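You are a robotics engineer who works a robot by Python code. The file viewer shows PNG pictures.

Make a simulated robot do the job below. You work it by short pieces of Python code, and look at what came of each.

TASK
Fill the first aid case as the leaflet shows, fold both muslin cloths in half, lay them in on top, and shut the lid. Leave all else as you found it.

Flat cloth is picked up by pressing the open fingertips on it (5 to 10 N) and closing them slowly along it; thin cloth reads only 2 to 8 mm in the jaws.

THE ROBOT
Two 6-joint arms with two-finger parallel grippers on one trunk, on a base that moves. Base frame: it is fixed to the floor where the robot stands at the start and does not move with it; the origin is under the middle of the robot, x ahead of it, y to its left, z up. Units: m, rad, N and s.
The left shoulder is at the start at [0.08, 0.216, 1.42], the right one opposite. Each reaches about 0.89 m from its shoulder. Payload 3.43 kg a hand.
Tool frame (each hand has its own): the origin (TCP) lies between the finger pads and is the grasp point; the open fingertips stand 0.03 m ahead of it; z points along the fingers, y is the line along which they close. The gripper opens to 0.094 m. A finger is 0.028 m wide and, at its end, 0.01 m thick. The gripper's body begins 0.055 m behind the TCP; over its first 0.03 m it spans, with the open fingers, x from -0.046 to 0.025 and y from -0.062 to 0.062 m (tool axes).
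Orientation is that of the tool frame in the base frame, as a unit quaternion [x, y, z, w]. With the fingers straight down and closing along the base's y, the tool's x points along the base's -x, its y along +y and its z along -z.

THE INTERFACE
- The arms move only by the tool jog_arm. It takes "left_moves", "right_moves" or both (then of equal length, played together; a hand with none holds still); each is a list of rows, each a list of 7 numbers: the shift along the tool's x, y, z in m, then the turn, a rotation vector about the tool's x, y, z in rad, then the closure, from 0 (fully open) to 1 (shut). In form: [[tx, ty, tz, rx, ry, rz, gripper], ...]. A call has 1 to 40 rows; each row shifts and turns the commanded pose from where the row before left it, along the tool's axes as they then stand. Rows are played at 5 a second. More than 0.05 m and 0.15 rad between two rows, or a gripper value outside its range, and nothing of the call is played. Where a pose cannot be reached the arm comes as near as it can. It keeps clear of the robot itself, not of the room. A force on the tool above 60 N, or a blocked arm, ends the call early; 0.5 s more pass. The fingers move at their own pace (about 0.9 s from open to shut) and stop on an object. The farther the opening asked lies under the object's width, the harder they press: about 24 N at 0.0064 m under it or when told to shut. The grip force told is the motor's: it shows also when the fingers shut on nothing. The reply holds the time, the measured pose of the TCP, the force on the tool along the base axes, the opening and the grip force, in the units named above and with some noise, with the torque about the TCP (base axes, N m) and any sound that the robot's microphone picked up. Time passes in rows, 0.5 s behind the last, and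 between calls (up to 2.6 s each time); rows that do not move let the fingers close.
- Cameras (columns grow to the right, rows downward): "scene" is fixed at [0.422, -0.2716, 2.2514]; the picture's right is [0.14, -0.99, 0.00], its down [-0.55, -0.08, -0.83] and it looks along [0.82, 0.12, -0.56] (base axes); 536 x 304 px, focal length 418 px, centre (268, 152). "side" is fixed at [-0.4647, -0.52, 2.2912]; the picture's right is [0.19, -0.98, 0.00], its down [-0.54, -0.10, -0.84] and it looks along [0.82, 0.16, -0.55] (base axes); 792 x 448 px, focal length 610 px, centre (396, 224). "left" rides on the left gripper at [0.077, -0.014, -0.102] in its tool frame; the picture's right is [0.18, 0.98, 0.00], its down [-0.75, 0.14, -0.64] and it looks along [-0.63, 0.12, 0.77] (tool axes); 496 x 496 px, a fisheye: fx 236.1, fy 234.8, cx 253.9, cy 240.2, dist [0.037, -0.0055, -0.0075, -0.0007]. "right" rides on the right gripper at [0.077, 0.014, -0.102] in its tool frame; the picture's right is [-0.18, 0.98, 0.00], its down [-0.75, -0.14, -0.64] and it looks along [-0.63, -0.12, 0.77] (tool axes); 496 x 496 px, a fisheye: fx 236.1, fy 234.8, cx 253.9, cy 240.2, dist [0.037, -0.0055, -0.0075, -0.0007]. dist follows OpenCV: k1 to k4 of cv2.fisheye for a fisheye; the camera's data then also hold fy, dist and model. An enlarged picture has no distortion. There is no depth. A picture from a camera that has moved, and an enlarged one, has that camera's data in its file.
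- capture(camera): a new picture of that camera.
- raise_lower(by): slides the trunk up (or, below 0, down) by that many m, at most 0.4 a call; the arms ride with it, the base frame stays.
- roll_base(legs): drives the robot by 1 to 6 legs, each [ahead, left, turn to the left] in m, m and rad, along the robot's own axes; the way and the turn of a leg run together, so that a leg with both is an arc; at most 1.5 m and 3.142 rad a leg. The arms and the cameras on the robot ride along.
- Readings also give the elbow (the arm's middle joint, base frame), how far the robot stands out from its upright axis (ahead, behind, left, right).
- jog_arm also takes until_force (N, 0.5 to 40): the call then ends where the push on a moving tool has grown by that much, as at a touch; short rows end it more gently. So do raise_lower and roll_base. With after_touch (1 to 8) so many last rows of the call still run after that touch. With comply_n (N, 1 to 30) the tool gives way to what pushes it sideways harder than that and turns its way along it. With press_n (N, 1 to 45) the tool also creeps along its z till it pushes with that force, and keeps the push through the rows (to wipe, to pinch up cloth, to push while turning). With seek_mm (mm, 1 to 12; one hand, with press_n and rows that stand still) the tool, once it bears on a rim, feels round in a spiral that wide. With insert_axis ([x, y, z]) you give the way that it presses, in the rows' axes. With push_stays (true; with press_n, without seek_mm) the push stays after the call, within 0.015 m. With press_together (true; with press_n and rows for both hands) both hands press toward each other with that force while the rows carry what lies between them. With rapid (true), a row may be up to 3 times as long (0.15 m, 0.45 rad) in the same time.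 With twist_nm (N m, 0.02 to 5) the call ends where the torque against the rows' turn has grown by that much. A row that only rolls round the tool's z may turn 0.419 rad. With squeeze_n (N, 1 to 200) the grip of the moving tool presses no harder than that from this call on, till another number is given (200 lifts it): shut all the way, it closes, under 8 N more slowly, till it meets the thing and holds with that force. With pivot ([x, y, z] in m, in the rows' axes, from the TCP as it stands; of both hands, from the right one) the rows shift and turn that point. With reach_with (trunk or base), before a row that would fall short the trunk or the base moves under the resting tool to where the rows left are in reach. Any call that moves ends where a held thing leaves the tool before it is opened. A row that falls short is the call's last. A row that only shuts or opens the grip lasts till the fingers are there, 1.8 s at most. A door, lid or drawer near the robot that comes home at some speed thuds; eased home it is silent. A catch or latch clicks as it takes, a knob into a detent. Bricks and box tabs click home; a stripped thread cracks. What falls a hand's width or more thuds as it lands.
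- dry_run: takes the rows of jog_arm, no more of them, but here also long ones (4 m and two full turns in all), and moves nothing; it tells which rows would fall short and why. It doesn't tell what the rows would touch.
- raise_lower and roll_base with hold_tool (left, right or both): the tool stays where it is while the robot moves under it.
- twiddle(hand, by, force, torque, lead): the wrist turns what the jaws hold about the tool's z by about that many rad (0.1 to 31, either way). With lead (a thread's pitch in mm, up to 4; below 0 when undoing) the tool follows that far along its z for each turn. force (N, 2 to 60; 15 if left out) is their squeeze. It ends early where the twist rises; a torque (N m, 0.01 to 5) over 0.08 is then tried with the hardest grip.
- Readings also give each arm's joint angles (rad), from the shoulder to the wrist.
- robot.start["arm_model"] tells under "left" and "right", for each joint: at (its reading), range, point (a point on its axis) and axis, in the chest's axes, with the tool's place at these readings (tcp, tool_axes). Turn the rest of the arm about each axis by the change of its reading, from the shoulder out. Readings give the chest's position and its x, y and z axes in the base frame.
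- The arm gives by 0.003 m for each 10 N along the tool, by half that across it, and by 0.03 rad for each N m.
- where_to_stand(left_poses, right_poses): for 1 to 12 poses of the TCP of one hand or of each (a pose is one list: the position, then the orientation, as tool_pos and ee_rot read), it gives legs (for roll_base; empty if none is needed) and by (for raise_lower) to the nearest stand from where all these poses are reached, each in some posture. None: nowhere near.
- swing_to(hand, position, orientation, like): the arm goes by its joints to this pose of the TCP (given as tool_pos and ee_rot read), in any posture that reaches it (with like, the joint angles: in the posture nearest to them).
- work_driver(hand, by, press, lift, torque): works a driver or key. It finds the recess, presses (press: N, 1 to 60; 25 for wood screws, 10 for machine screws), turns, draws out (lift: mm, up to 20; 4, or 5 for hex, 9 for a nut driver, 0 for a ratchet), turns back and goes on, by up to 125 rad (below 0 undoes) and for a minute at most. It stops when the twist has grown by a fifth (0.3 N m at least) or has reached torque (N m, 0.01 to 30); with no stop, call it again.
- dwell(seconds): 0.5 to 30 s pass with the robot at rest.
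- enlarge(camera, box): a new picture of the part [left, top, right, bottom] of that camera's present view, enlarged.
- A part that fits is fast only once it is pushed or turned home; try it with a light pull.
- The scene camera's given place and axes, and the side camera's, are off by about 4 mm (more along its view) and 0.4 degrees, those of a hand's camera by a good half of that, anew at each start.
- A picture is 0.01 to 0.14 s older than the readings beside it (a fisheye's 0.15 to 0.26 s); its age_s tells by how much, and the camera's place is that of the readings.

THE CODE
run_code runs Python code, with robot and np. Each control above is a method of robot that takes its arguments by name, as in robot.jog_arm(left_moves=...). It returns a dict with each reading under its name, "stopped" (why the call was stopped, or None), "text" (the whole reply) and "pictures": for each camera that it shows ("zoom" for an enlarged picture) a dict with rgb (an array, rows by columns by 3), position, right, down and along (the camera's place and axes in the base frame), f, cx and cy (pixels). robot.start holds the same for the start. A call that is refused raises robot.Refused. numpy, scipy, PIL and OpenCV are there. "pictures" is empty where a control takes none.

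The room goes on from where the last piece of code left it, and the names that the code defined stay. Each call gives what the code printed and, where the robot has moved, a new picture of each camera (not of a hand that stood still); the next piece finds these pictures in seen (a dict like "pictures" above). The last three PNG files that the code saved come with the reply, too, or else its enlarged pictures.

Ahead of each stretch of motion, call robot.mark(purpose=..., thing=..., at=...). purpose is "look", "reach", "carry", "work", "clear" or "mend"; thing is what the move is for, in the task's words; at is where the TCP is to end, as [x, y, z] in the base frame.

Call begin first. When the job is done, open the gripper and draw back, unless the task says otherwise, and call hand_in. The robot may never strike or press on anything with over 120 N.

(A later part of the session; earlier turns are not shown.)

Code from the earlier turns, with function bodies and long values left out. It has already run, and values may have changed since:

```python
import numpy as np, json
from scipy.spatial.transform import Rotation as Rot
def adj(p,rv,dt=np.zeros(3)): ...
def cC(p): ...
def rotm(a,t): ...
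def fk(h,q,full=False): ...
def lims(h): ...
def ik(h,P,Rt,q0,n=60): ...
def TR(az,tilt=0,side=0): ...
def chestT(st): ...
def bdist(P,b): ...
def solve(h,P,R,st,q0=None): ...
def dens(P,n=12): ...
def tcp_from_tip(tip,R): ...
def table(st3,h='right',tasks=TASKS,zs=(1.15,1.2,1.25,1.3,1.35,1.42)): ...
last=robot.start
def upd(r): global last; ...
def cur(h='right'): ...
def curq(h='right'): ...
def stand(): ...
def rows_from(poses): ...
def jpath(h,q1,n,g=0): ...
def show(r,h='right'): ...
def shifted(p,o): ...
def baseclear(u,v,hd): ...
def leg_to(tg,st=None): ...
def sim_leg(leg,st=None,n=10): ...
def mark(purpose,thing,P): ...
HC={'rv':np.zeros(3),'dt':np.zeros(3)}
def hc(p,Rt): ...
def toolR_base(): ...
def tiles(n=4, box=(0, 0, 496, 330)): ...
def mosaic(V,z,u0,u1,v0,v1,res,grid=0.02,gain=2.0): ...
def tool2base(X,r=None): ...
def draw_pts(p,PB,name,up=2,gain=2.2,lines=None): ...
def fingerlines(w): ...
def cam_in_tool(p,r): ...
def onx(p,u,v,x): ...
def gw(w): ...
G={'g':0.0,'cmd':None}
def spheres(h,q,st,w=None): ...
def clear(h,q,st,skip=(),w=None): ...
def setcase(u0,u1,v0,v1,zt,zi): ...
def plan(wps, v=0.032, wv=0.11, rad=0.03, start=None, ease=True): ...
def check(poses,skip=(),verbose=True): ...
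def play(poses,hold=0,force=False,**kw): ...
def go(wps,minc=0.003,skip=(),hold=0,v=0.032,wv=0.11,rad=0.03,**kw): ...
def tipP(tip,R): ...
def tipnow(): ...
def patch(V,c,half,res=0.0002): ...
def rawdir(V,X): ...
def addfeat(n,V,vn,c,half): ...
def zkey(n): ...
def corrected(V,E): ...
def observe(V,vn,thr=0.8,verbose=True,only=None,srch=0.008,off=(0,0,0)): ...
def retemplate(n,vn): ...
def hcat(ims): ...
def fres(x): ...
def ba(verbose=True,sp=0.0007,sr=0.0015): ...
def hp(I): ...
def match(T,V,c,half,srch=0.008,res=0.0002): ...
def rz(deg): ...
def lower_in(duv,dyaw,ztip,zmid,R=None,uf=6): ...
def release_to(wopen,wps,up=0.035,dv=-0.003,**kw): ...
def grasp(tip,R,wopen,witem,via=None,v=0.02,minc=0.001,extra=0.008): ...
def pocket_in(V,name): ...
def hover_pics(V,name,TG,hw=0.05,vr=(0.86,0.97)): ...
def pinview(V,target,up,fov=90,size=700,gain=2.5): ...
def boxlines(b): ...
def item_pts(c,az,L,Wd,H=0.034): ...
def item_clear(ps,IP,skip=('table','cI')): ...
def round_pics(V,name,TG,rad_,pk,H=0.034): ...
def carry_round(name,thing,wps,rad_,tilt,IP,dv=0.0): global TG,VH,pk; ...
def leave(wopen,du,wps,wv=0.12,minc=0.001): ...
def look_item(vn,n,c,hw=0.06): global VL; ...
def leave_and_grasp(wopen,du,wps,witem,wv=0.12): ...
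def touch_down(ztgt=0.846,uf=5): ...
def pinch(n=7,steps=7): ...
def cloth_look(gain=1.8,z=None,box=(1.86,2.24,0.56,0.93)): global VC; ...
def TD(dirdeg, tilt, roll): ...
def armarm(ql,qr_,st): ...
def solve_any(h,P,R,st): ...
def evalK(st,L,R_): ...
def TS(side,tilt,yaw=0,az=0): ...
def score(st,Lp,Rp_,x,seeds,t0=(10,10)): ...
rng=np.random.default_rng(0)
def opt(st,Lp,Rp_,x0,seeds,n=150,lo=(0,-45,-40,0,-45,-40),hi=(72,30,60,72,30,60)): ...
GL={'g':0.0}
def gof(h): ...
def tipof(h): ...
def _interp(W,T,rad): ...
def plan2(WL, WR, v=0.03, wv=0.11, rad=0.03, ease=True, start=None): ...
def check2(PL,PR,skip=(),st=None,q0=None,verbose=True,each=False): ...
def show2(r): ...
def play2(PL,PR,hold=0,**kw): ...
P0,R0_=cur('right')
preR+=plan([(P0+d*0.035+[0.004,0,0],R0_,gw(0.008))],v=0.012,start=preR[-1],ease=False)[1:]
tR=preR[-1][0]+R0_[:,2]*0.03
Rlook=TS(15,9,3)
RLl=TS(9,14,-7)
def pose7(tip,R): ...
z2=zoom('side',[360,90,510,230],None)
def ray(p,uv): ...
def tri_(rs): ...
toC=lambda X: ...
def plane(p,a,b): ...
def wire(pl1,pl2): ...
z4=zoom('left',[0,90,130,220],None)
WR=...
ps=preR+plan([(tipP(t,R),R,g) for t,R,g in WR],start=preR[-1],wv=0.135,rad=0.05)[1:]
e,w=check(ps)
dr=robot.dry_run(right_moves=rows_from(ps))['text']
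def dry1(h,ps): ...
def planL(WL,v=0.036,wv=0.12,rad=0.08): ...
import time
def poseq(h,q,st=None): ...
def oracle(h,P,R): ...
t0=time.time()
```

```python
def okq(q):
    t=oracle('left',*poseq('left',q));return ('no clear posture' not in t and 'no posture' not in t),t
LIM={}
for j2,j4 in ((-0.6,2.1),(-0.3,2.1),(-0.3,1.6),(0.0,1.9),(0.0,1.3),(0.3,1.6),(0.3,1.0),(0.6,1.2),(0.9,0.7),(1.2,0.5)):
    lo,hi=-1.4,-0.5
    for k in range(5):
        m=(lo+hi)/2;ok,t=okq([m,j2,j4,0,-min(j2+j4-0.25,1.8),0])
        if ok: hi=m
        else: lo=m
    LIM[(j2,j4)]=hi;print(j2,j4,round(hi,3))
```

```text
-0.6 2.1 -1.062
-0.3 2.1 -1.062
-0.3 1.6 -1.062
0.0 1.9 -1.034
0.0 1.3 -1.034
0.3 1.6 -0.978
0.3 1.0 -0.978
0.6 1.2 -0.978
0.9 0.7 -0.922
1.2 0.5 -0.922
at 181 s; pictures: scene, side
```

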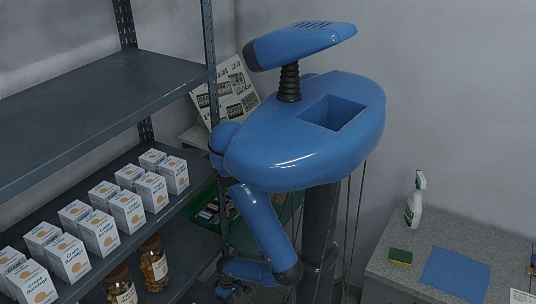

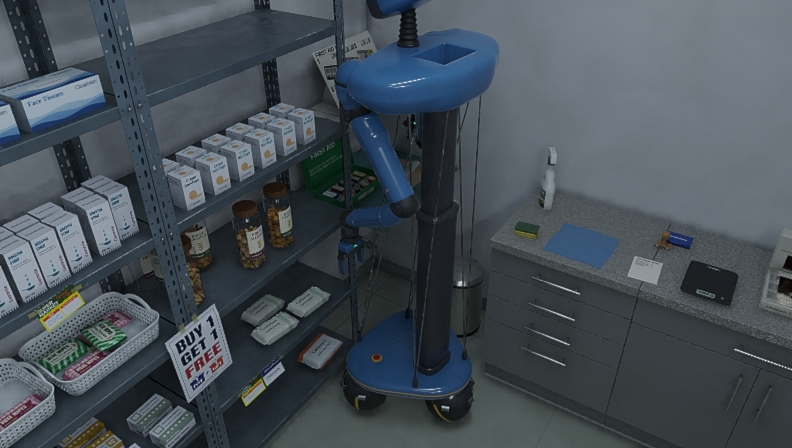

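```python
def j1m(q): return q[0]+(1.0-0.11*q[1] if q[1]>-0.3 else 1.033)
for H in (50,55,60,65,70,75):
    out=[]
    for u in np.arange(1.46,1.60,0.01):
        best=max((baseclear(u,v,H),v) for v in np.arange(0.3,0.45,0.005));out.append('%.2f:%.3f(%.3f)'%(u,best[1],best[0]))
    print(H,' '.join(out))
```

```text
50 1.46:0.335(0.040) 1.47:0.335(0.035) 1.48:0.340(0.033) 1.49:0.345(0.030) 1.50:0.350(0.025) 1.51:0.350(0.025) 1.52:0.350(0.021) 1.53:0.360(0.014) 1.54:0.370(0.004) 1.55:0.380(-0.006) 1.56:0.325(-0.012) 1.57:0.325(-0.018) 1.58:0.320(-0.024) 1.59:0.315(-0.030) 1.60:0.310(-0.036)
55 1.46:0.335(0.048) 1.47:0.340(0.043) 1.48:0.340(0.040) 1.49:0.345(0.038) 1.50:0.345(0.035) 1.51:0.350(0.033) 1.52:0.360(0.023) 1.53:0.370(0.013) 1.54:0.380(0.003) 1.55:0.390(-0.007) 1.56:0.400(-0.017) 1.57:0.310(-0.022) 1.58:0.305(-0.028) 1.59:0.300(-0.034) 1.60:0.300(-0.039)
60 1.46:0.335(0.057) 1.47:0.340(0.054) 1.48:0.340(0.050) 1.49:0.345(0.048) 1.50:0.350(0.044) 1.51:0.355(0.035) 1.52:0.365(0.025) 1.53:0.375(0.015) 1.54:0.385(0.005) 1.55:0.395(-0.005) 1.56:0.405(-0.015) 1.57:0.415(-0.025) 1.58:0.425(-0.035) 1.59:0.300(-0.042) 1.60:0.300(-0.047)
65 1.46:0.335(0.066) 1.47:0.340(0.064) 1.48:0.345(0.060) 1.49:0.345(0.055) 1.50:0.355(0.046) 1.51:0.365(0.036) 1.52:0.375(0.026) 1.53:0.385(0.016) 1.54:0.395(0.006) 1.55:0.405(-0.004) 1.56:0.415(-0.014) 1.57:0.300(-0.023) 1.58:0.300(-0.033) 1.59:0.300(-0.042) 1.60:0.300(-0.051)
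70 1.46:0.340(0.075) 1.47:0.345(0.070) 1.48:0.345(0.067) 1.49:0.355(0.059) 1.50:0.365(0.049) 1.51:0.375(0.039) 1.52:0.385(0.029) 1.53:0.395(0.019) 1.54:0.405(0.009) 1.55:0.415(-0.001) 1.56:0.425(-0.011) 1.57:0.435(-0.021) 1.58:0.445(-0.031) 1.59:0.450(-0.041) 1.60:0.300(-0.051)
75 1.46:0.345(0.083) 1.47:0.350(0.078) 1.48:0.350(0.074) 1.49:0.360(0.064) 1.50:0.370(0.054) 1.51:0.380(0.044) 1.52:0.390(0.034) 1.53:0.400(0.024) 1.54:0.410(0.014) 1.55:0.420(0.004) 1.56:0.430(-0.006) 1.57:0.440(-0.016) 1.58:0.450(-0.026) 1.59:0.450(-0.034) 1.60:0.450(-0.042)
at 181 s; pictures: none, as the robot has not moved
```

```python
def score2(st,Lp,Rp_,x,seeds,pref,wpref,skip=('cI',)):
    RL,RR=TS(*x[:3]),TS(*x[3:]);ql,el=solve('left',tipP(Lp,RL),RL,st,seeds[0]);qr_,er=solve('right',tipP(Rp_,RR),RR,st,seeds[1])
    cl,cr=clear('left',ql,st,skip=skip,w=0.012),clear('right',qr_,st,skip=skip,w=0.012);aa=armarm(ql,qr_,st)
    jm=min(np.minimum(q-lims(h)[:,0],lims(h)[:,1]-q).min() for h,q in (('left',ql),('right',qr_)));j1=min(j1m(ql),j1m(qr_))
    s=-50*(el+er)+min(cl[0],0.025)+min(cr[0],0.025)+min(aa,0.04)+0.1*min(jm,0.15)+0.3*min(j1,0.05)-float(np.sum(wpref*(x-pref)**2))
    return s,(round(el+er,4),cl,cr,round(aa,3),round(jm,2),round(j1,2)),(ql,qr_)
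def opt2(st,Lp,Rp_,x0,pref,wpref,seeds=None,n=120,lo=(-30,-50,-40,-30,-50,-40),hi=(85,45,60,85,45,60),skip=('cI',)):
    x=np.array(x0,float);pref=np.array(pref,float);wpref=np.array(wpref)*1e-5
    if seeds is None: seeds=(solve_any('left',tipP(Lp,TS(*x[:3])),TS(*x[:3]),st)[0],solve_any('right',tipP(Rp_,TS(*x[3:])),TS(*x[3:]),st)[0])
    b=score2(st,Lp,Rp_,x,seeds,pref,wpref,skip)
    for i in range(n):
        y=np.clip(x+rng.normal(0,8 if i<n/2 else 3,6)*(rng.random(6)<0.4),lo,hi);c=score2(st,Lp,Rp_,y,b[2],pref,wpref,skip)
        if c[0]>b[0]: x,b=y,c
    return np.round(x),b
KF={'P':((1.935,0.77,0.851),(2.145,0.77,0.851),(0,10,0,0,10,0),(0,5,0,0,5,0),(30,3,10,30,3,10)),
    'K2':((1.90,0.80,1.04),(2.11,0.80,1.04),(25,10,0,30,10,0),(20,5,0,20,5,0),(.3,.5,1,.3,.5,1)),
    'K3':((1.67,0.935,1.0),(1.87,0.935,1.0),(65,-17,0,50,0,10),(40,0,0,40,0,0),(.3,.5,1,.3,.5,1)),
    'K4':((1.67,0.83,0.915),(1.87,0.83,0.915),(45,-20,0,40,0,0),(40,0,0,40,0,0),(.3,.5,1,.3,.5,1))}
t0=time.time()
for st in [(1.515,0.36,60,1.36),(1.515,0.37,65,1.36),(1.515,0.38,70,1.36)]:
    print(st)
    for k,(Lp,Rp_,x0,pref,wp) in KF.items():
        x,b=opt2(st,Lp,Rp_,x0,pref,wp);print(' ',k,x,b[1],np.round(b[2][0],2),np.round(b[2][1],2))
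print(time.time()-t0)
```

```text
(1.515, 0.36, 60, 1.36)
  P [ 0. -2. -2. -0.  2.  1.] (0.0, (0.021, 'cR:finger'), (0.053, 'wallu:hand'), 0.044, np.float64(0.46), np.float64(0.24)) [-0.66  0.92  0.5  -0.01 -1.45 -0.41] [ 0.2   0.78  0.76 -0.03 -1.53  0.84]
  K2 [28. 12.  1. 24. 10.  0.] (0.0, (0.062, 'rack:upper'), (0.103, 'wallu:hand'), 0.053, np.float64(0.17), np.float64(0.2)) [-0.74  0.6   1.62 -0.4  -1.84 -0.53] [ 0.18  0.6   1.65  0.13 -1.82  0.96]
  K3 [68. -6.  2. 40. -3. 11.] (0.0, (0.026, 'rack:fore'), (0.025, 'lid2:finger'), 0.067, np.float64(0.53), np.float64(0.44)) [-0.55  0.1   1.86 -1.08 -1.42 -0.54] [-0.18  0.48  1.6   0.38 -1.48  1.09]
  K4 [40. -6.  3. 18. -0. -9.] (0.0, (0.016, 'cF:finger'), (0.014, 'cR:finger'), 0.048, np.float64(0.24), np.float64(0.35)) [-0.64  0.06  1.92 -0.71 -1.77 -0.53] [-0.26  0.33  1.7   0.04 -1.73  1.47]
(1.515, 0.37, 65, 1.36)
  P [ 2.  4. -1.  0. 10.  0.] (0.0, (0.017, 'cF:finger'), (0.069, 'wallu:hand'), 0.04, np.float64(0.43), np.float64(0.16)) [-0.75  0.85  0.63 -0.01 -1.41 -0.39] [ 0.27  0.59  1.11 -0.14 -1.58  0.85]
  K2 [26. 10.  0. 27.  7. -0.] (0.0, (0.059, 'rack:upper'), (0.098, 'wallu:hand'), 0.059, np.float64(0.16), np.float64(0.11)) [-0.82  0.66  1.52 -0.37 -1.84 -0.52] [ 0.34  0.54  1.75  0.23 -1.85  0.94]
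  K3 [66. -9.  1. 29. -1. -3.] (0.0, (0.025, 'rack:fore'), (0.025, 'lid2:finger'), 0.046, np.float64(0.33), np.float64(0.34)) [-0.64  0.16  1.8  -1.06 -1.47 -0.55] [-0.18  0.49  1.68  0.12 -1.67  1.4 ]
  K4 [34. -2.  2. 41. -7.  8.] (0.0, (0.02, 'cF:finger'), (0.01, 'cR:finger'), 0.07, np.float64(0.24), np.float64(0.32)) [-0.67  0.09  1.94 -0.56 -1.76 -0.6 ] [ 0.05  0.09  1.88  0.51 -1.45  0.96]
(1.515, 0.38, 70, 1.36)
  P [ 0.  6. -0.  0.  4. -1.] (0.0, (0.014, 'cR:finger'), (0.057, 'wallu:hand'), 0.06, np.float64(0.34), np.float64(0.08)) [-0.82  0.93  0.48  0.04 -1.31 -0.41] [ 0.43  0.57  1.15 -0.05 -1.67  0.81]
  K2 [20. 15. -3. 32.  7.  1.] (0.0, (0.044, 'rack:upper'), (0.097, 'wallu:hand'), 0.071, np.float64(0.19), np.float64(0.08)) [-0.85  0.67  1.52 -0.21 -1.8  -0.56] [ 0.51  0.45  1.87  0.34 -1.82  0.91]
  K3 [ 62. -19.  -1.  49.  -9.   8.] (0.0, (0.027, 'rack:fore'), (0.026, 'lid2:finger'), 0.046, np.float64(0.38), np.float64(0.22)) [-0.74  0.31  1.63 -1.1  -1.63 -0.56] [ 0.1   0.28  1.82  0.58 -1.44  1.03]
  K4 [ 30.  -4.  -1.  36. -10. -12.] (0.0, (0.021, 'cF:finger'), (0.014, 'cR:finger'), 0.047, np.float64(0.2), np.float64(0.25)) [-0.73  0.15  1.89 -0.51 -1.81 -0.66] [ 0.07 -0.01  2.03  0.3  -1.44  1.36]
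6.226753234863281
at 181 s; pictures: none, as the robot has not moved
```

```python
Rw=TR(10,5);tp=np.array([2.051,0.790,0.868])
mark('mend','white muslin cloth',tipP(tp-[0,0,0.014],Rw))
r=go([(tipP(tp+[0,0,0.035],Rw),Rw,gw(0.032)),(tipP(tp,Rw),Rw,gw(0.032))],rad=0.04)
if r is not None:
    touch_down(0.848,5);pinch(6,6)
```

```text
rows 8 ik err 0.0002 joint margin 0.42 clear (0.062, 'wallu:hand', 0) q end [ 0.5885  0.2365  1.2819 -0.0558 -1.4511  0.6906]
stopped None | t 183.2 | P [2.0483 0.7899 0.897 ] | z [ 0.0893  0.0148 -0.9959] y [-0.1694  0.9855 -0.0006] | F [-0.4094 -0.5936  1.4   ] | w 0.0312 g 0.1 | q [ 0.586  0.236  1.281 -0.059 -1.447  0.7  ] | st [ 1.5228  0.4028 83.0178  1.4991]
["right joints allow a turn about the tool's z of: [2.269, -3.665]"]
stopped stopped in row 7 (right hand): the force on the tool changed by as much as was asked; the commanded pose now lies on the row's line, as far along as the tool got | t 185.2 | P [2.0487 0.7907 0.8841] | z [ 0.0893  0.0148 -0.9959] y [-0.1694  0.9855 -0.0006] | F [-0.2795 -0.6495  1.8   ] | w 0.0312 g 0.1 | q [ 0.586  0.246  1.227 -0.058 -1.401  0.7  ] | st [ 1.5228  0.403  83.0178  1.4991]
["right joints allow a turn about the tool's z of: [2.269, -3.665]", "stopped in row 7 (right hand): the force on the tool changed by as much as was asked; the commanded pose now lies on the row's line, as far along as the tool got"]
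tip [2.0514 0.7912 0.8542]
stopped None | t 189.0 | P [2.049  0.7906 0.8837] | z [ 0.0915  0.0215 -0.9956] y [-0.1678  0.9858  0.0059] | F [-1.0408 -0.6298  6.    ] | w 0.0017 g 24.4 | q [ 0.588  0.246  1.222 -0.058 -1.393  0.7  ] | st [ 1.5218  0.4022 83.015   1.4992]
["right joints allow a turn about the tool's z of: [2.269, -3.665]"]
tip [2.0517 0.7913 0.8538]
at 189 s; pictures: scene, right, side
```

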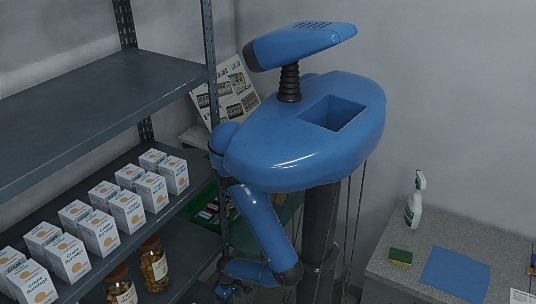

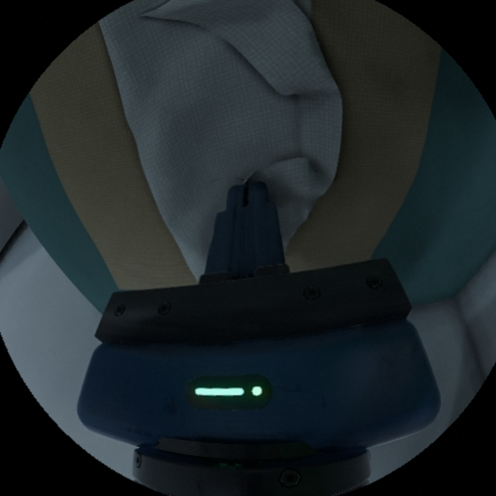

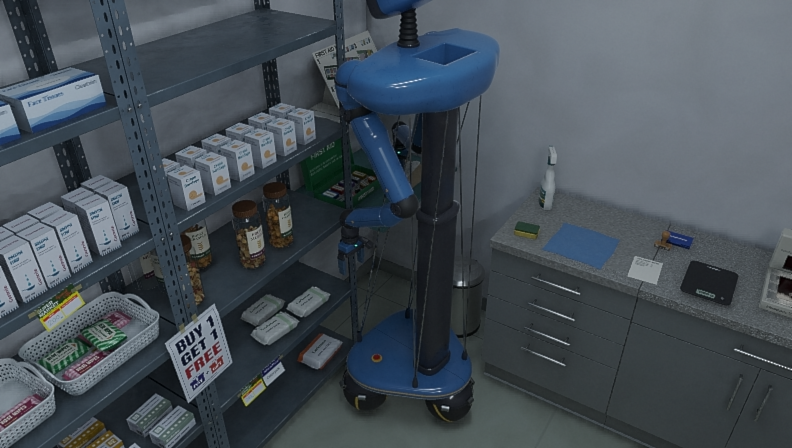

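```python
R1=TS(8,5,5);R2=TS(15,8,0)
mark('mend','white muslin cloth',tipP((2.118,0.872,0.878),R2))
go([(tipP((2.058,0.802,0.895),Rw),Rw,1.0),(tipP((2.09,0.84,0.905),R1),R1,1.0),(tipP((2.118,0.872,0.878),R2),R2,1.0)],v=0.02,hold=2)
cloth_look()
```

```text
rows 9 ik err 0.0001 joint margin 0.50 clear (0.073, 'cR:cam', 0) q end [ 0.6392  0.4263  1.0013  0.0834 -1.1428  0.8043]
stopped None | t 191.3 | P [2.1138 0.8638 0.9033] | z [ 0.1387  0.2528 -0.9575] y [-0.0023  0.9669  0.255 ] | F [-0.4086 -0.0551  1.    ] | w 0.0012 g 23.8 | q [ 0.639  0.426  0.993  0.08  -1.136  0.801] | st [ 1.5224  0.4028 83.0178  1.4991]
["right joints allow a turn about the tool's z of: [2.094, -3.665]"]
at 191 s; pictures: scene, right, side, a.png
```

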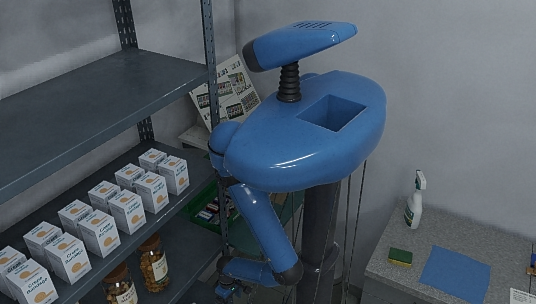

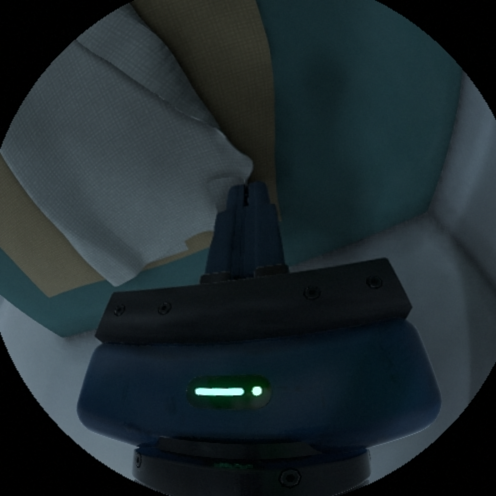

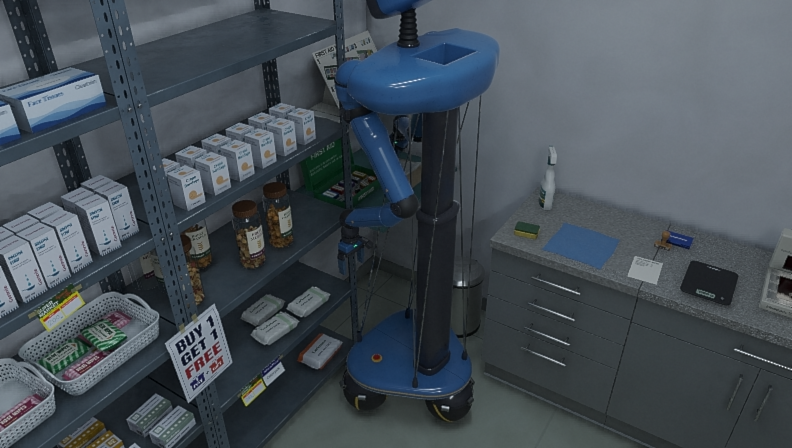

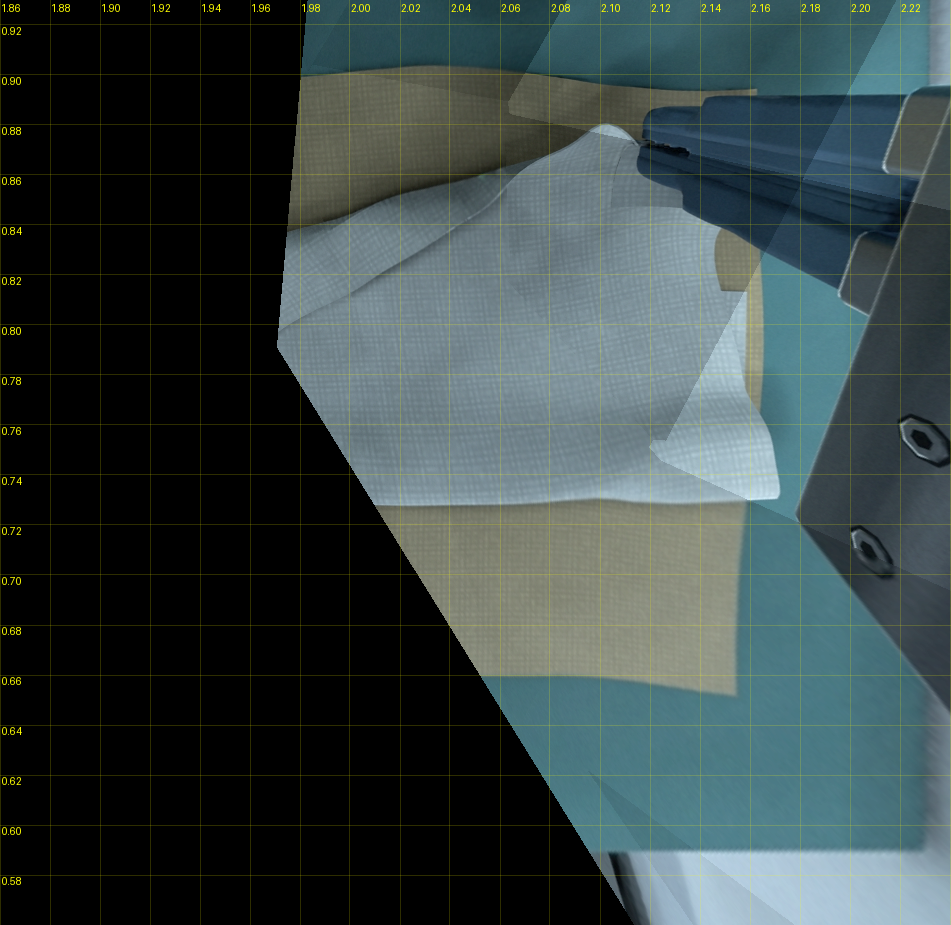

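```python
P,R=cur();t=tipnow();Rr0=TS(8,8,0)
ps=[(P,R,1.0),(P+[0.002,0.003,-0.003],R,gw(0.012))]
ps+=plan([(tipP(t+[0.008,0.012,0.004],R),R,gw(0.022)),(tipP(t+[0.012,0.008,0.05],R),R,gw(0.03)),(tipP((2.138,0.77,1.03),Rr0),Rr0,gw(0.03))],start=ps[-1],v=0.028)[1:]
e,w=check(ps)
mark('clear','white muslin cloth',ps[-1][0]);play(ps,hold=2);cloth_look()
tg=(1.515,0.372,66.0);st=stand();leg=leg_to(tg);print(leg)
for s in np.linspace(0,1,6):
    w_=leg[2]*s;V=np.eye(2)*s if abs(w_)<1e-6 else s*np.array([[np.sin(w_),-(1-np.cos(w_))],[1-np.cos(w_),np.sin(w_)]])/w_
    c=np.array(st[:2])+rz(st[2])[:2,:2]@V@np.array(leg[:2]);s2=(c[0],c[1],st[2]+np.degrees(w_),st[3])
    q,e=solve('right',*cur(),s2,curq());print(np.round(s2,3),round(baseclear(*s2[:3]),3),clear('left',curq('left'),s2,w=0.094),clear('right',q,s2,w=0.03),round(e,4),q)
```

```text
rows 11 ik err 0.0001 joint margin 0.22 clear (0.065, 'ledge:fore', 4) q end [ 0.7833  0.3246  1.6565  0.0228 -1.7853  0.6825]
stopped None | t 194.0 | P [2.1338 0.766  1.0596] | z [ 0.1387  0.137  -0.9808] y [0.0037 0.9903 0.1388] | F [-1.0787 -1.0754 -1.5   ] | w 0.03 g 0.0 | q [ 0.784  0.325  1.658  0.024 -1.789  0.684] | st [ 1.5227  0.4029 83.0178  1.4991]
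["right joints allow a turn about the tool's z of: [2.269, -3.665]"]
[-0.031926883001954676, -0.0008315732560772545, -0.2970159876321934]
[ 1.523  0.403 83.018  1.499] 0.045 (0.095, 'rack:hand') (0.071, 'wallu:hand') 0.0 [ 0.7826  0.3249  1.6568  0.0223 -1.7869  0.6866]
[ 1.522  0.397 79.614  1.499] 0.039 (0.089, 'rack:hand') (0.071, 'wallu:hand') 0.0 [ 0.6875  0.354   1.6129  0.0152 -1.7715  0.7199]
[ 1.521  0.39  76.211  1.499] 0.035 (0.084, 'rack:hand') (0.071, 'wallu:hand') 0.0002 [ 0.5957  0.3874  1.5619  0.0087 -1.7534  0.7502]
[ 1.519  0.384 72.807  1.499] 0.032 (0.08, 'rack:hand') (0.071, 'wallu:hand') 0.0 [ 0.5069  0.4255  1.5016  0.0029 -1.7311  0.7779]
[ 1.517  0.378 69.404  1.499] 0.031 (0.076, 'rack:hand') (0.071, 'wallu:hand') 0.0 [ 0.4217  0.4677  1.4337 -0.0022 -1.7054  0.8025]
[ 1.515  0.372 66.     1.499] 0.031 (0.073, 'rack:hand') (0.071, 'wallu:hand') 0.0001 [ 0.3398  0.5139  1.3575 -0.0065 -1.6755  0.8243]
at 194 s; pictures: scene, right, side, a.png
```

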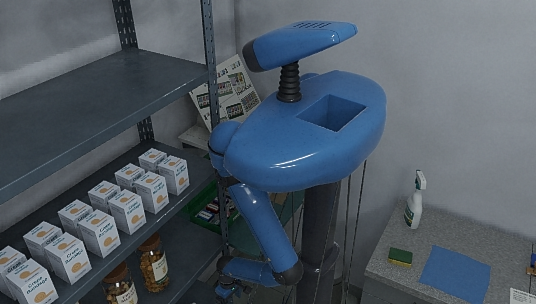

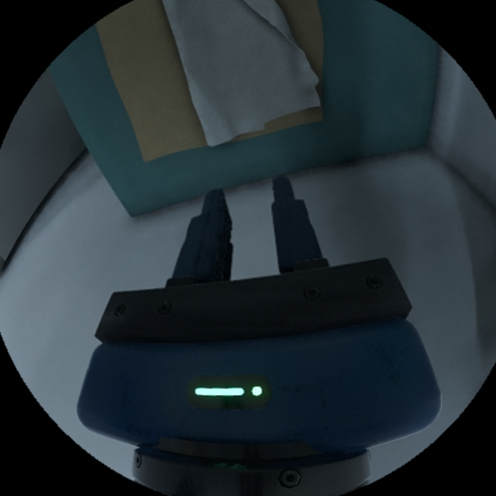

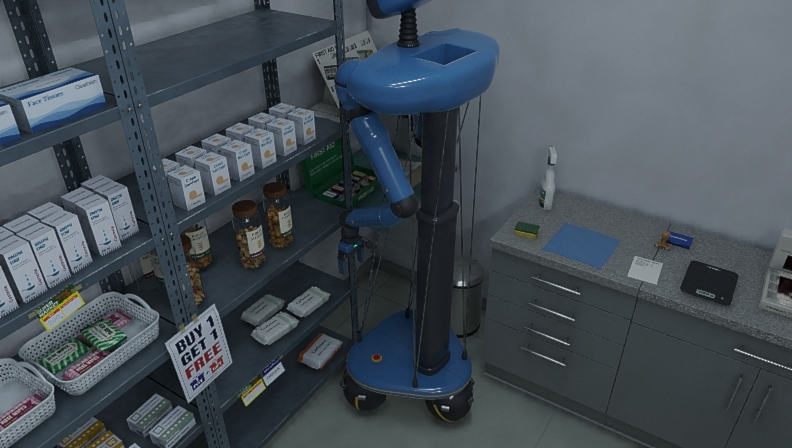

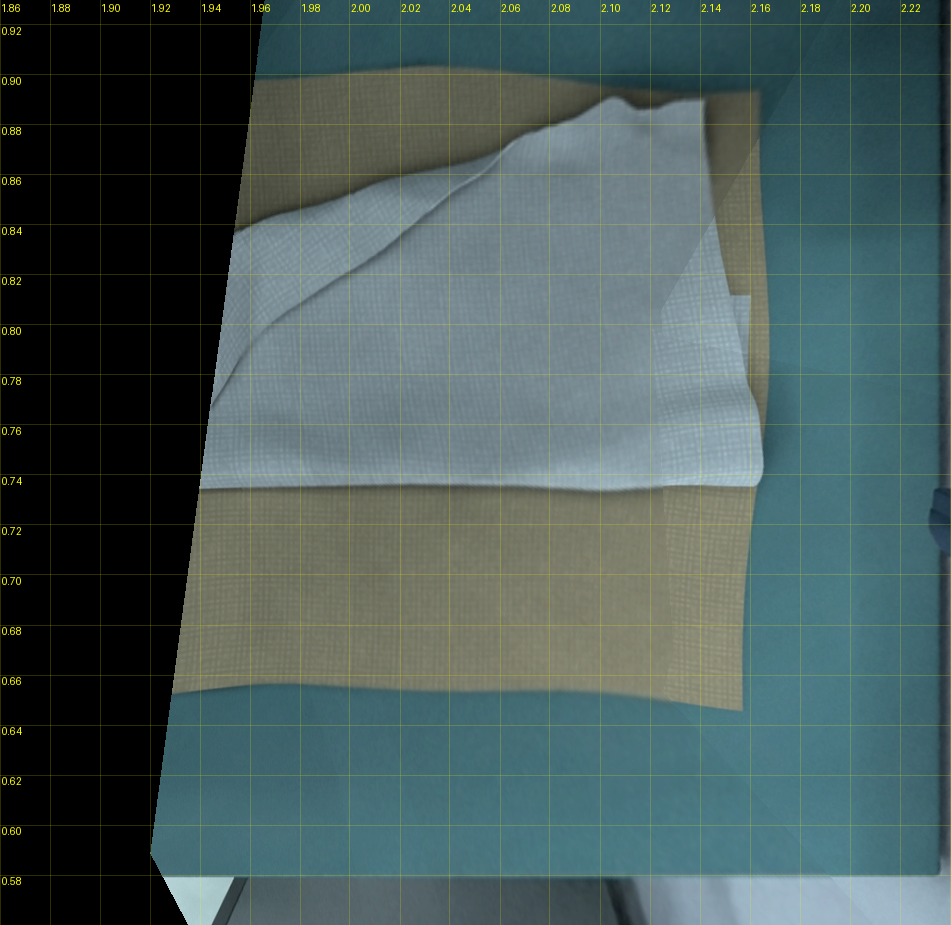

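```python
mark('reach','white muslin cloth',cur()[0])
r=robot.roll_base(legs=[leg],hold_tool='right');show2(r)
print(baseclear(*stand()[:3]))
```

```text
stopped None t 197.0 st [ 1.5148  0.3727 65.3537  1.4991]
left tip [1.3772 0.5907 0.7989] z [-0.0028  0.0001 -1.    ] y [-0.9082  0.4186  0.0026] F [-0.2031  0.7802  0.7   ] w 0.0941 g 0.1 q [ 0.    -0.719  1.852  0.    -1.134  0.   ]
right tip [2.1425 0.7639 1.0302] z [ 0.1421  0.1325 -0.9809] y [0.0159 0.9906 0.1361] F [ 0.0189  0.2228 -0.3   ] w 0.03 g 0.1 q [ 0.339  0.515  1.356 -0.01  -1.677  0.824]
0.03126597804856579
at 197 s; pictures: scene, right, left, side
```

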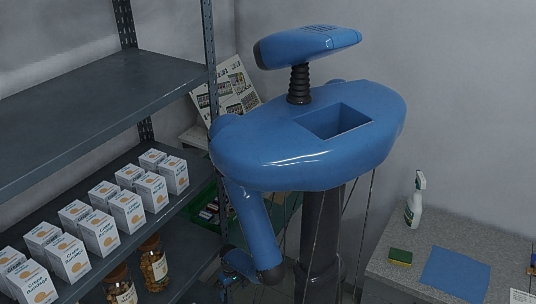

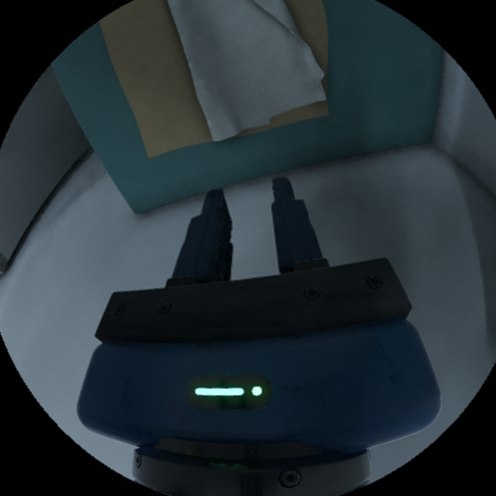

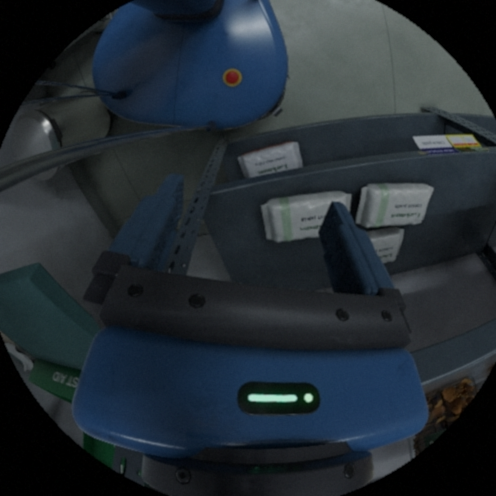

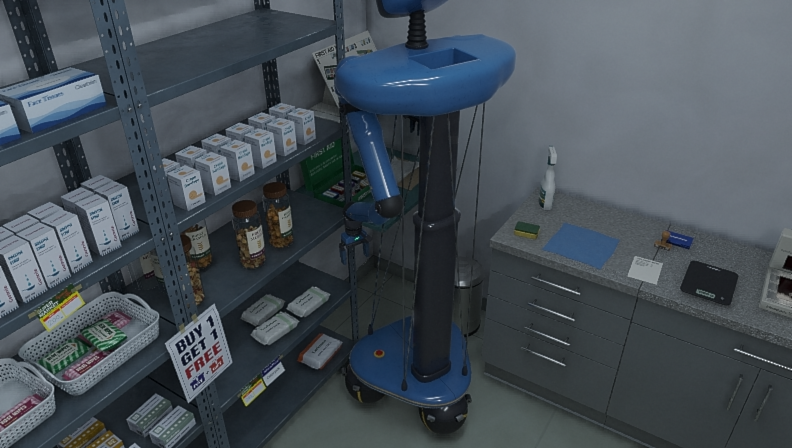

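```python
cloth_look()
RLl=TS(5,10,0)
for (u1,v1,z1_,a1),(u2,v2,z2_,a2),(u3,v3,z3_,a3) in [((1.41,0.595,0.83,55),(1.52,0.605,0.93,30),(1.72,0.66,1.0,12)),((1.41,0.60,0.83,60),(1.52,0.615,0.93,35),(1.72,0.67,1.0,15)),((1.41,0.59,0.83,55),(1.52,0.60,0.93,25),(1.72,0.66,1.0,12))]:
    WL=[((u1,v1,z1_),TR(a1,0),0.2),((u2,v2,z2_),TR(a2,3),0.6),((u3,v3,z3_),TR(a3,8),0.66),((1.935,0.76,1.03),RLl,gw(0.03))]
    PL,PR=planL(WL);e,c,aa,_=check2(PL,PR);t=dry1('left',PL);print(t[:300])
    if t.startswith('every') and c>0.02: break
check2(PL,PR,each=True)
```

```text
rows 21 arm-arm (0.054, 21) max step [array([0.034, 0.106]), array([0., 0.])]
left ik 0.0001 (0.045, 'rack:hand', 8) jm 0.17 q [-0.78  0.69  1.04 -0.02 -1.54 -0.37]
right ik 0.0000 (0.067, 'wallu:hand', 0) jm 0.33 q [ 0.34  0.52  1.35 -0.01 -1.68  0.83]
every row is in reach
0 0.0 (0.071, 'rack:hand') [-0.   -0.72  1.85 -0.   -1.13  0.  ] 0.0 (0.067, 'wallu:hand') [ 0.34  0.52  1.35 -0.01 -1.68  0.83] 0.291
1 0.0 (0.07, 'rack:hand') [-0.11 -0.72  1.88 -0.   -1.16  0.06] 0.0 (0.067, 'wallu:hand') [ 0.34  0.52  1.35 -0.01 -1.68  0.83] 0.291
2 0.0 (0.069, 'rack:hand') [-0.28 -0.71  1.94 -0.   -1.22  0.14] 0.0 (0.067, 'wallu:hand') [ 0.34  0.52  1.35 -0.01 -1.68  0.83] 0.291
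3 0.0001 (0.067, 'rack:hand') [-0.45 -0.69  2.01 -0.   -1.3   0.21] 0.0 (0.067, 'wallu:hand') [ 0.34  0.52  1.35 -0.01 -1.68  0.83] 0.291
4 0.0 (0.063, 'rack:hand') [-0.58 -0.66  2.07 -0.   -1.39  0.23] 0.0 (0.067, 'wallu:hand') [ 0.34  0.52  1.35 -0.01 -1.68  0.83] 0.291
5 0.0 (0.06, 'rack:hand') [-0.66 -0.62  2.13 -0.   -1.48  0.22] 0.0 (0.067, 'wallu:hand') [ 0.34  0.52  1.35 -0.01 -1.68  0.83] 0.291
6 0.0 (0.056, 'rack:hand') [-0.72 -0.56  2.16 -0.01 -1.56  0.17] 0.0 (0.067, 'wallu:hand') [ 0.34  0.52  1.35 -0.01 -1.68  0.83] 0.291
7 0.0 (0.051, 'rack:hand') [-0.75 -0.49  2.18 -0.01 -1.64  0.12] 0.0 (0.067, 'wallu:hand') [ 0.34  0.52  1.35 -0.01 -1.68  0.83] 0.285
8 0.0 (0.045, 'rack:hand') [-0.77 -0.41  2.18 -0.   -1.7   0.09] 0.0 (0.067, 'wallu:hand') [ 0.34  0.52  1.35 -0.01 -1.68  0.83] 0.26
9 0.0 (0.054, 'rack:hand') [-0.78 -0.32  2.15 -0.   -1.75  0.05] 0.0 (0.067, 'wallu:hand') [ 0.34  0.52  1.35 -0.01 -1.68  0.83] 0.236
10 0.0 (0.053, 'rack:hand') [-0.79 -0.23  2.11  0.   -1.79  0.01] 0.0 (0.067, 'wallu:hand') [ 0.34  0.52  1.35 -0.01 -1.68  0.83] 0.213
11 0.0 (0.06, 'rack:fore') [-0.8  -0.14  2.07  0.01 -1.81 -0.03] 0.0 (0.067, 'wallu:hand') [ 0.34  0.52  1.35 -0.01 -1.68  0.83] 0.192
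12 0.0 (0.06, 'rack:fore') [-0.8  -0.05  2.01  0.01 -1.83 -0.08] 0.0 (0.067, 'wallu:hand') [ 0.34  0.52  1.35 -0.01 -1.68  0.83] 0.173
13 0.0 (0.059, 'rack:fore') [-0.79  0.03  1.94  0.02 -1.83 -0.13] 0.0 (0.067, 'wallu:hand') [ 0.34  0.52  1.35 -0.01 -1.68  0.83] 0.154
14 0.0 (0.059, 'rack:fore') [-0.8   0.12  1.85  0.01 -1.83 -0.16] 0.0 (0.067, 'wallu:hand') [ 0.34  0.52  1.35 -0.01 -1.68  0.83] 0.136
15 0.0 (0.058, 'rack:fore') [-0.79  0.21  1.75  0.01 -1.81 -0.2 ] 0.0 (0.067, 'wallu:hand') [ 0.34  0.52  1.35 -0.01 -1.68  0.83] 0.125
16 0.0 (0.057, 'rack:fore') [-0.79  0.3   1.64  0.   -1.78 -0.23] 0.0 (0.067, 'wallu:hand') [ 0.34  0.52  1.35 -0.01 -1.68  0.83] 0.119
17 0.0 (0.063, 'rack:fore') [-0.79  0.39  1.52 -0.   -1.74 -0.27] 0.0 (0.067, 'wallu:hand') [ 0.34  0.52  1.35 -0.01 -1.68  0.83] 0.105
18 0.0 (0.056, 'rack:upper') [-0.78  0.49  1.38 -0.01 -1.69 -0.3 ] 0.0 (0.067, 'wallu:hand') [ 0.34  0.52  1.35 -0.01 -1.68  0.83] 0.09
19 0.0 (0.048, 'rack:upper') [-0.78  0.59  1.22 -0.01 -1.62 -0.34] 0.0 (0.067, 'wallu:hand') [ 0.34  0.52  1.35 -0.01 -1.68  0.83] 0.082
20 0.0 (0.047, 'rack:upper') [-0.78  0.66  1.1  -0.02 -1.57 -0.36] 0.0 (0.067, 'wallu:hand') [ 0.34  0.52  1.35 -0.01 -1.68  0.83] 0.063
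21 0.0 (0.047, 'rack:upper') [-0.78  0.69  1.04 -0.02 -1.54 -0.37] 0.0 (0.067, 'wallu:hand') [ 0.34  0.52  1.35 -0.01 -1.68  0.83] 0.054
rows 21 arm-arm (0.054, 21) max step [array([0.034, 0.106]), array([0., 0.])]
left ik 0.0001 (0.045, 'rack:hand', 8) jm 0.17 q [-0.78  0.69  1.04 -0.02 -1.54 -0.37]
right ik 0.0000 (0.067, 'wallu:hand', 0) jm 0.33 q [ 0.34  0.52  1.35 -0.01 -1.68  0.83]
at 197 s; pictures: scene, side, a.png
```

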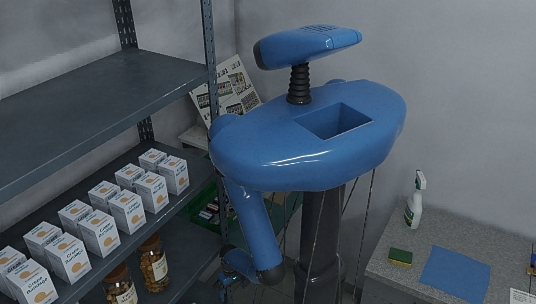

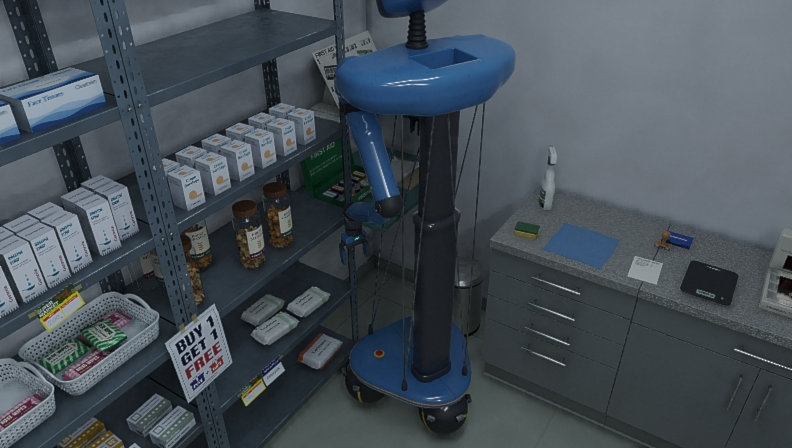

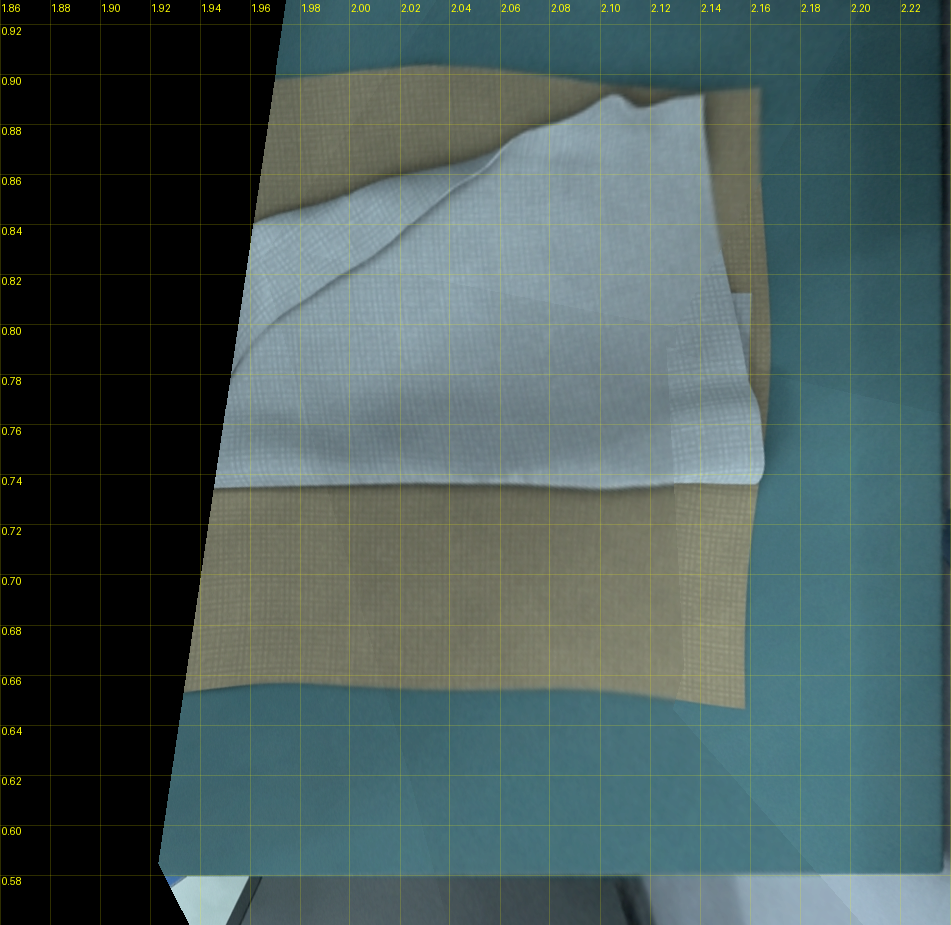

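```python
def play1(h,ps,hold=0,**kw):
    rows=rows_from(ps)+[[0,0,0,0,0,0,float(ps[-1][2])]]*hold
    r=robot.jog_arm(**{h+'_moves':rows},**kw);(G if h=='right' else GL)['g']=ps[-1][2];show2(r);return r
HCS={'right':HC,'left':{'rv':np.zeros(3),'dt':np.zeros(3)}}
def tilesH(h,n=4,box=(0,0,496,400)):
    out=[];x0,y0,x1,y1=box;s=(x1-x0)/n;m=int(np.ceil((y1-y0)/s));Rt=Rot.from_quat(last[h+'_ee_rot']).as_matrix()
    for i in range(n):
        for j in range(m):
            cx_,cy_=x0+(i+.5)*s,y0+(j+.5)*s
            if np.hypot(cx_-254,cy_-240)>290: continue
            hb=s*0.62;b=[int(max(0,cx_-hb)),int(max(0,cy_-hb)),int(min(496,cx_+hb)),int(min(496,cy_+hb))]
            try: out.append(robot.enlarge(camera=h,box=b)['pictures']['zoom'])
            except robot.Refused as ex: pass
    return {'tiles':out,'Rt':Rt,'pose':cur(h),'h':h}
def hcH(p,V): c=HCS[V.get('h','right')];return adj(p,V['Rt']@c['rv'],V['Rt']@c['dt'])
def withH(V,f,*a,**k):
    global HC
    HC=HCS[V.get('h','right')]
    try: return f(V,*a,**k)
    finally: HC=HCS['right']
def mos(V,z,box,res=0.0004,gain=1.8,grid=0.02): return withH(V,mosaic,z,*box,res,grid=grid,gain=gain)
mark('reach','white muslin cloth',PL[-1][0])
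play1('left',PL,hold=2)
VL=tilesH('left');mos(VL,0.854,(1.80,2.18,0.56,0.93)).save('a.png')
```

```text
stopped None t 201.7 st [ 1.5147  0.3731 65.374   1.4991]
left tip [1.9346 0.7615 1.0309] z [ 0.1743  0.0854 -0.981 ] y [-0.0005  0.9962  0.0867] F [-0.3708  0.3905  0.    ] w 0.0307 g 0.1 q [-0.778  0.693  1.049 -0.019 -1.546 -0.372]
right tip [2.1422 0.7645 1.0301] z [ 0.142   0.1327 -0.9809] y [0.0139 0.9906 0.136 ] F [-0.4637  0.3535 -0.7   ] w 0.03 g 0.1 q [ 0.339  0.515  1.358 -0.01  -1.677  0.824]
at 202 s; pictures: scene, left, side, a.png
```

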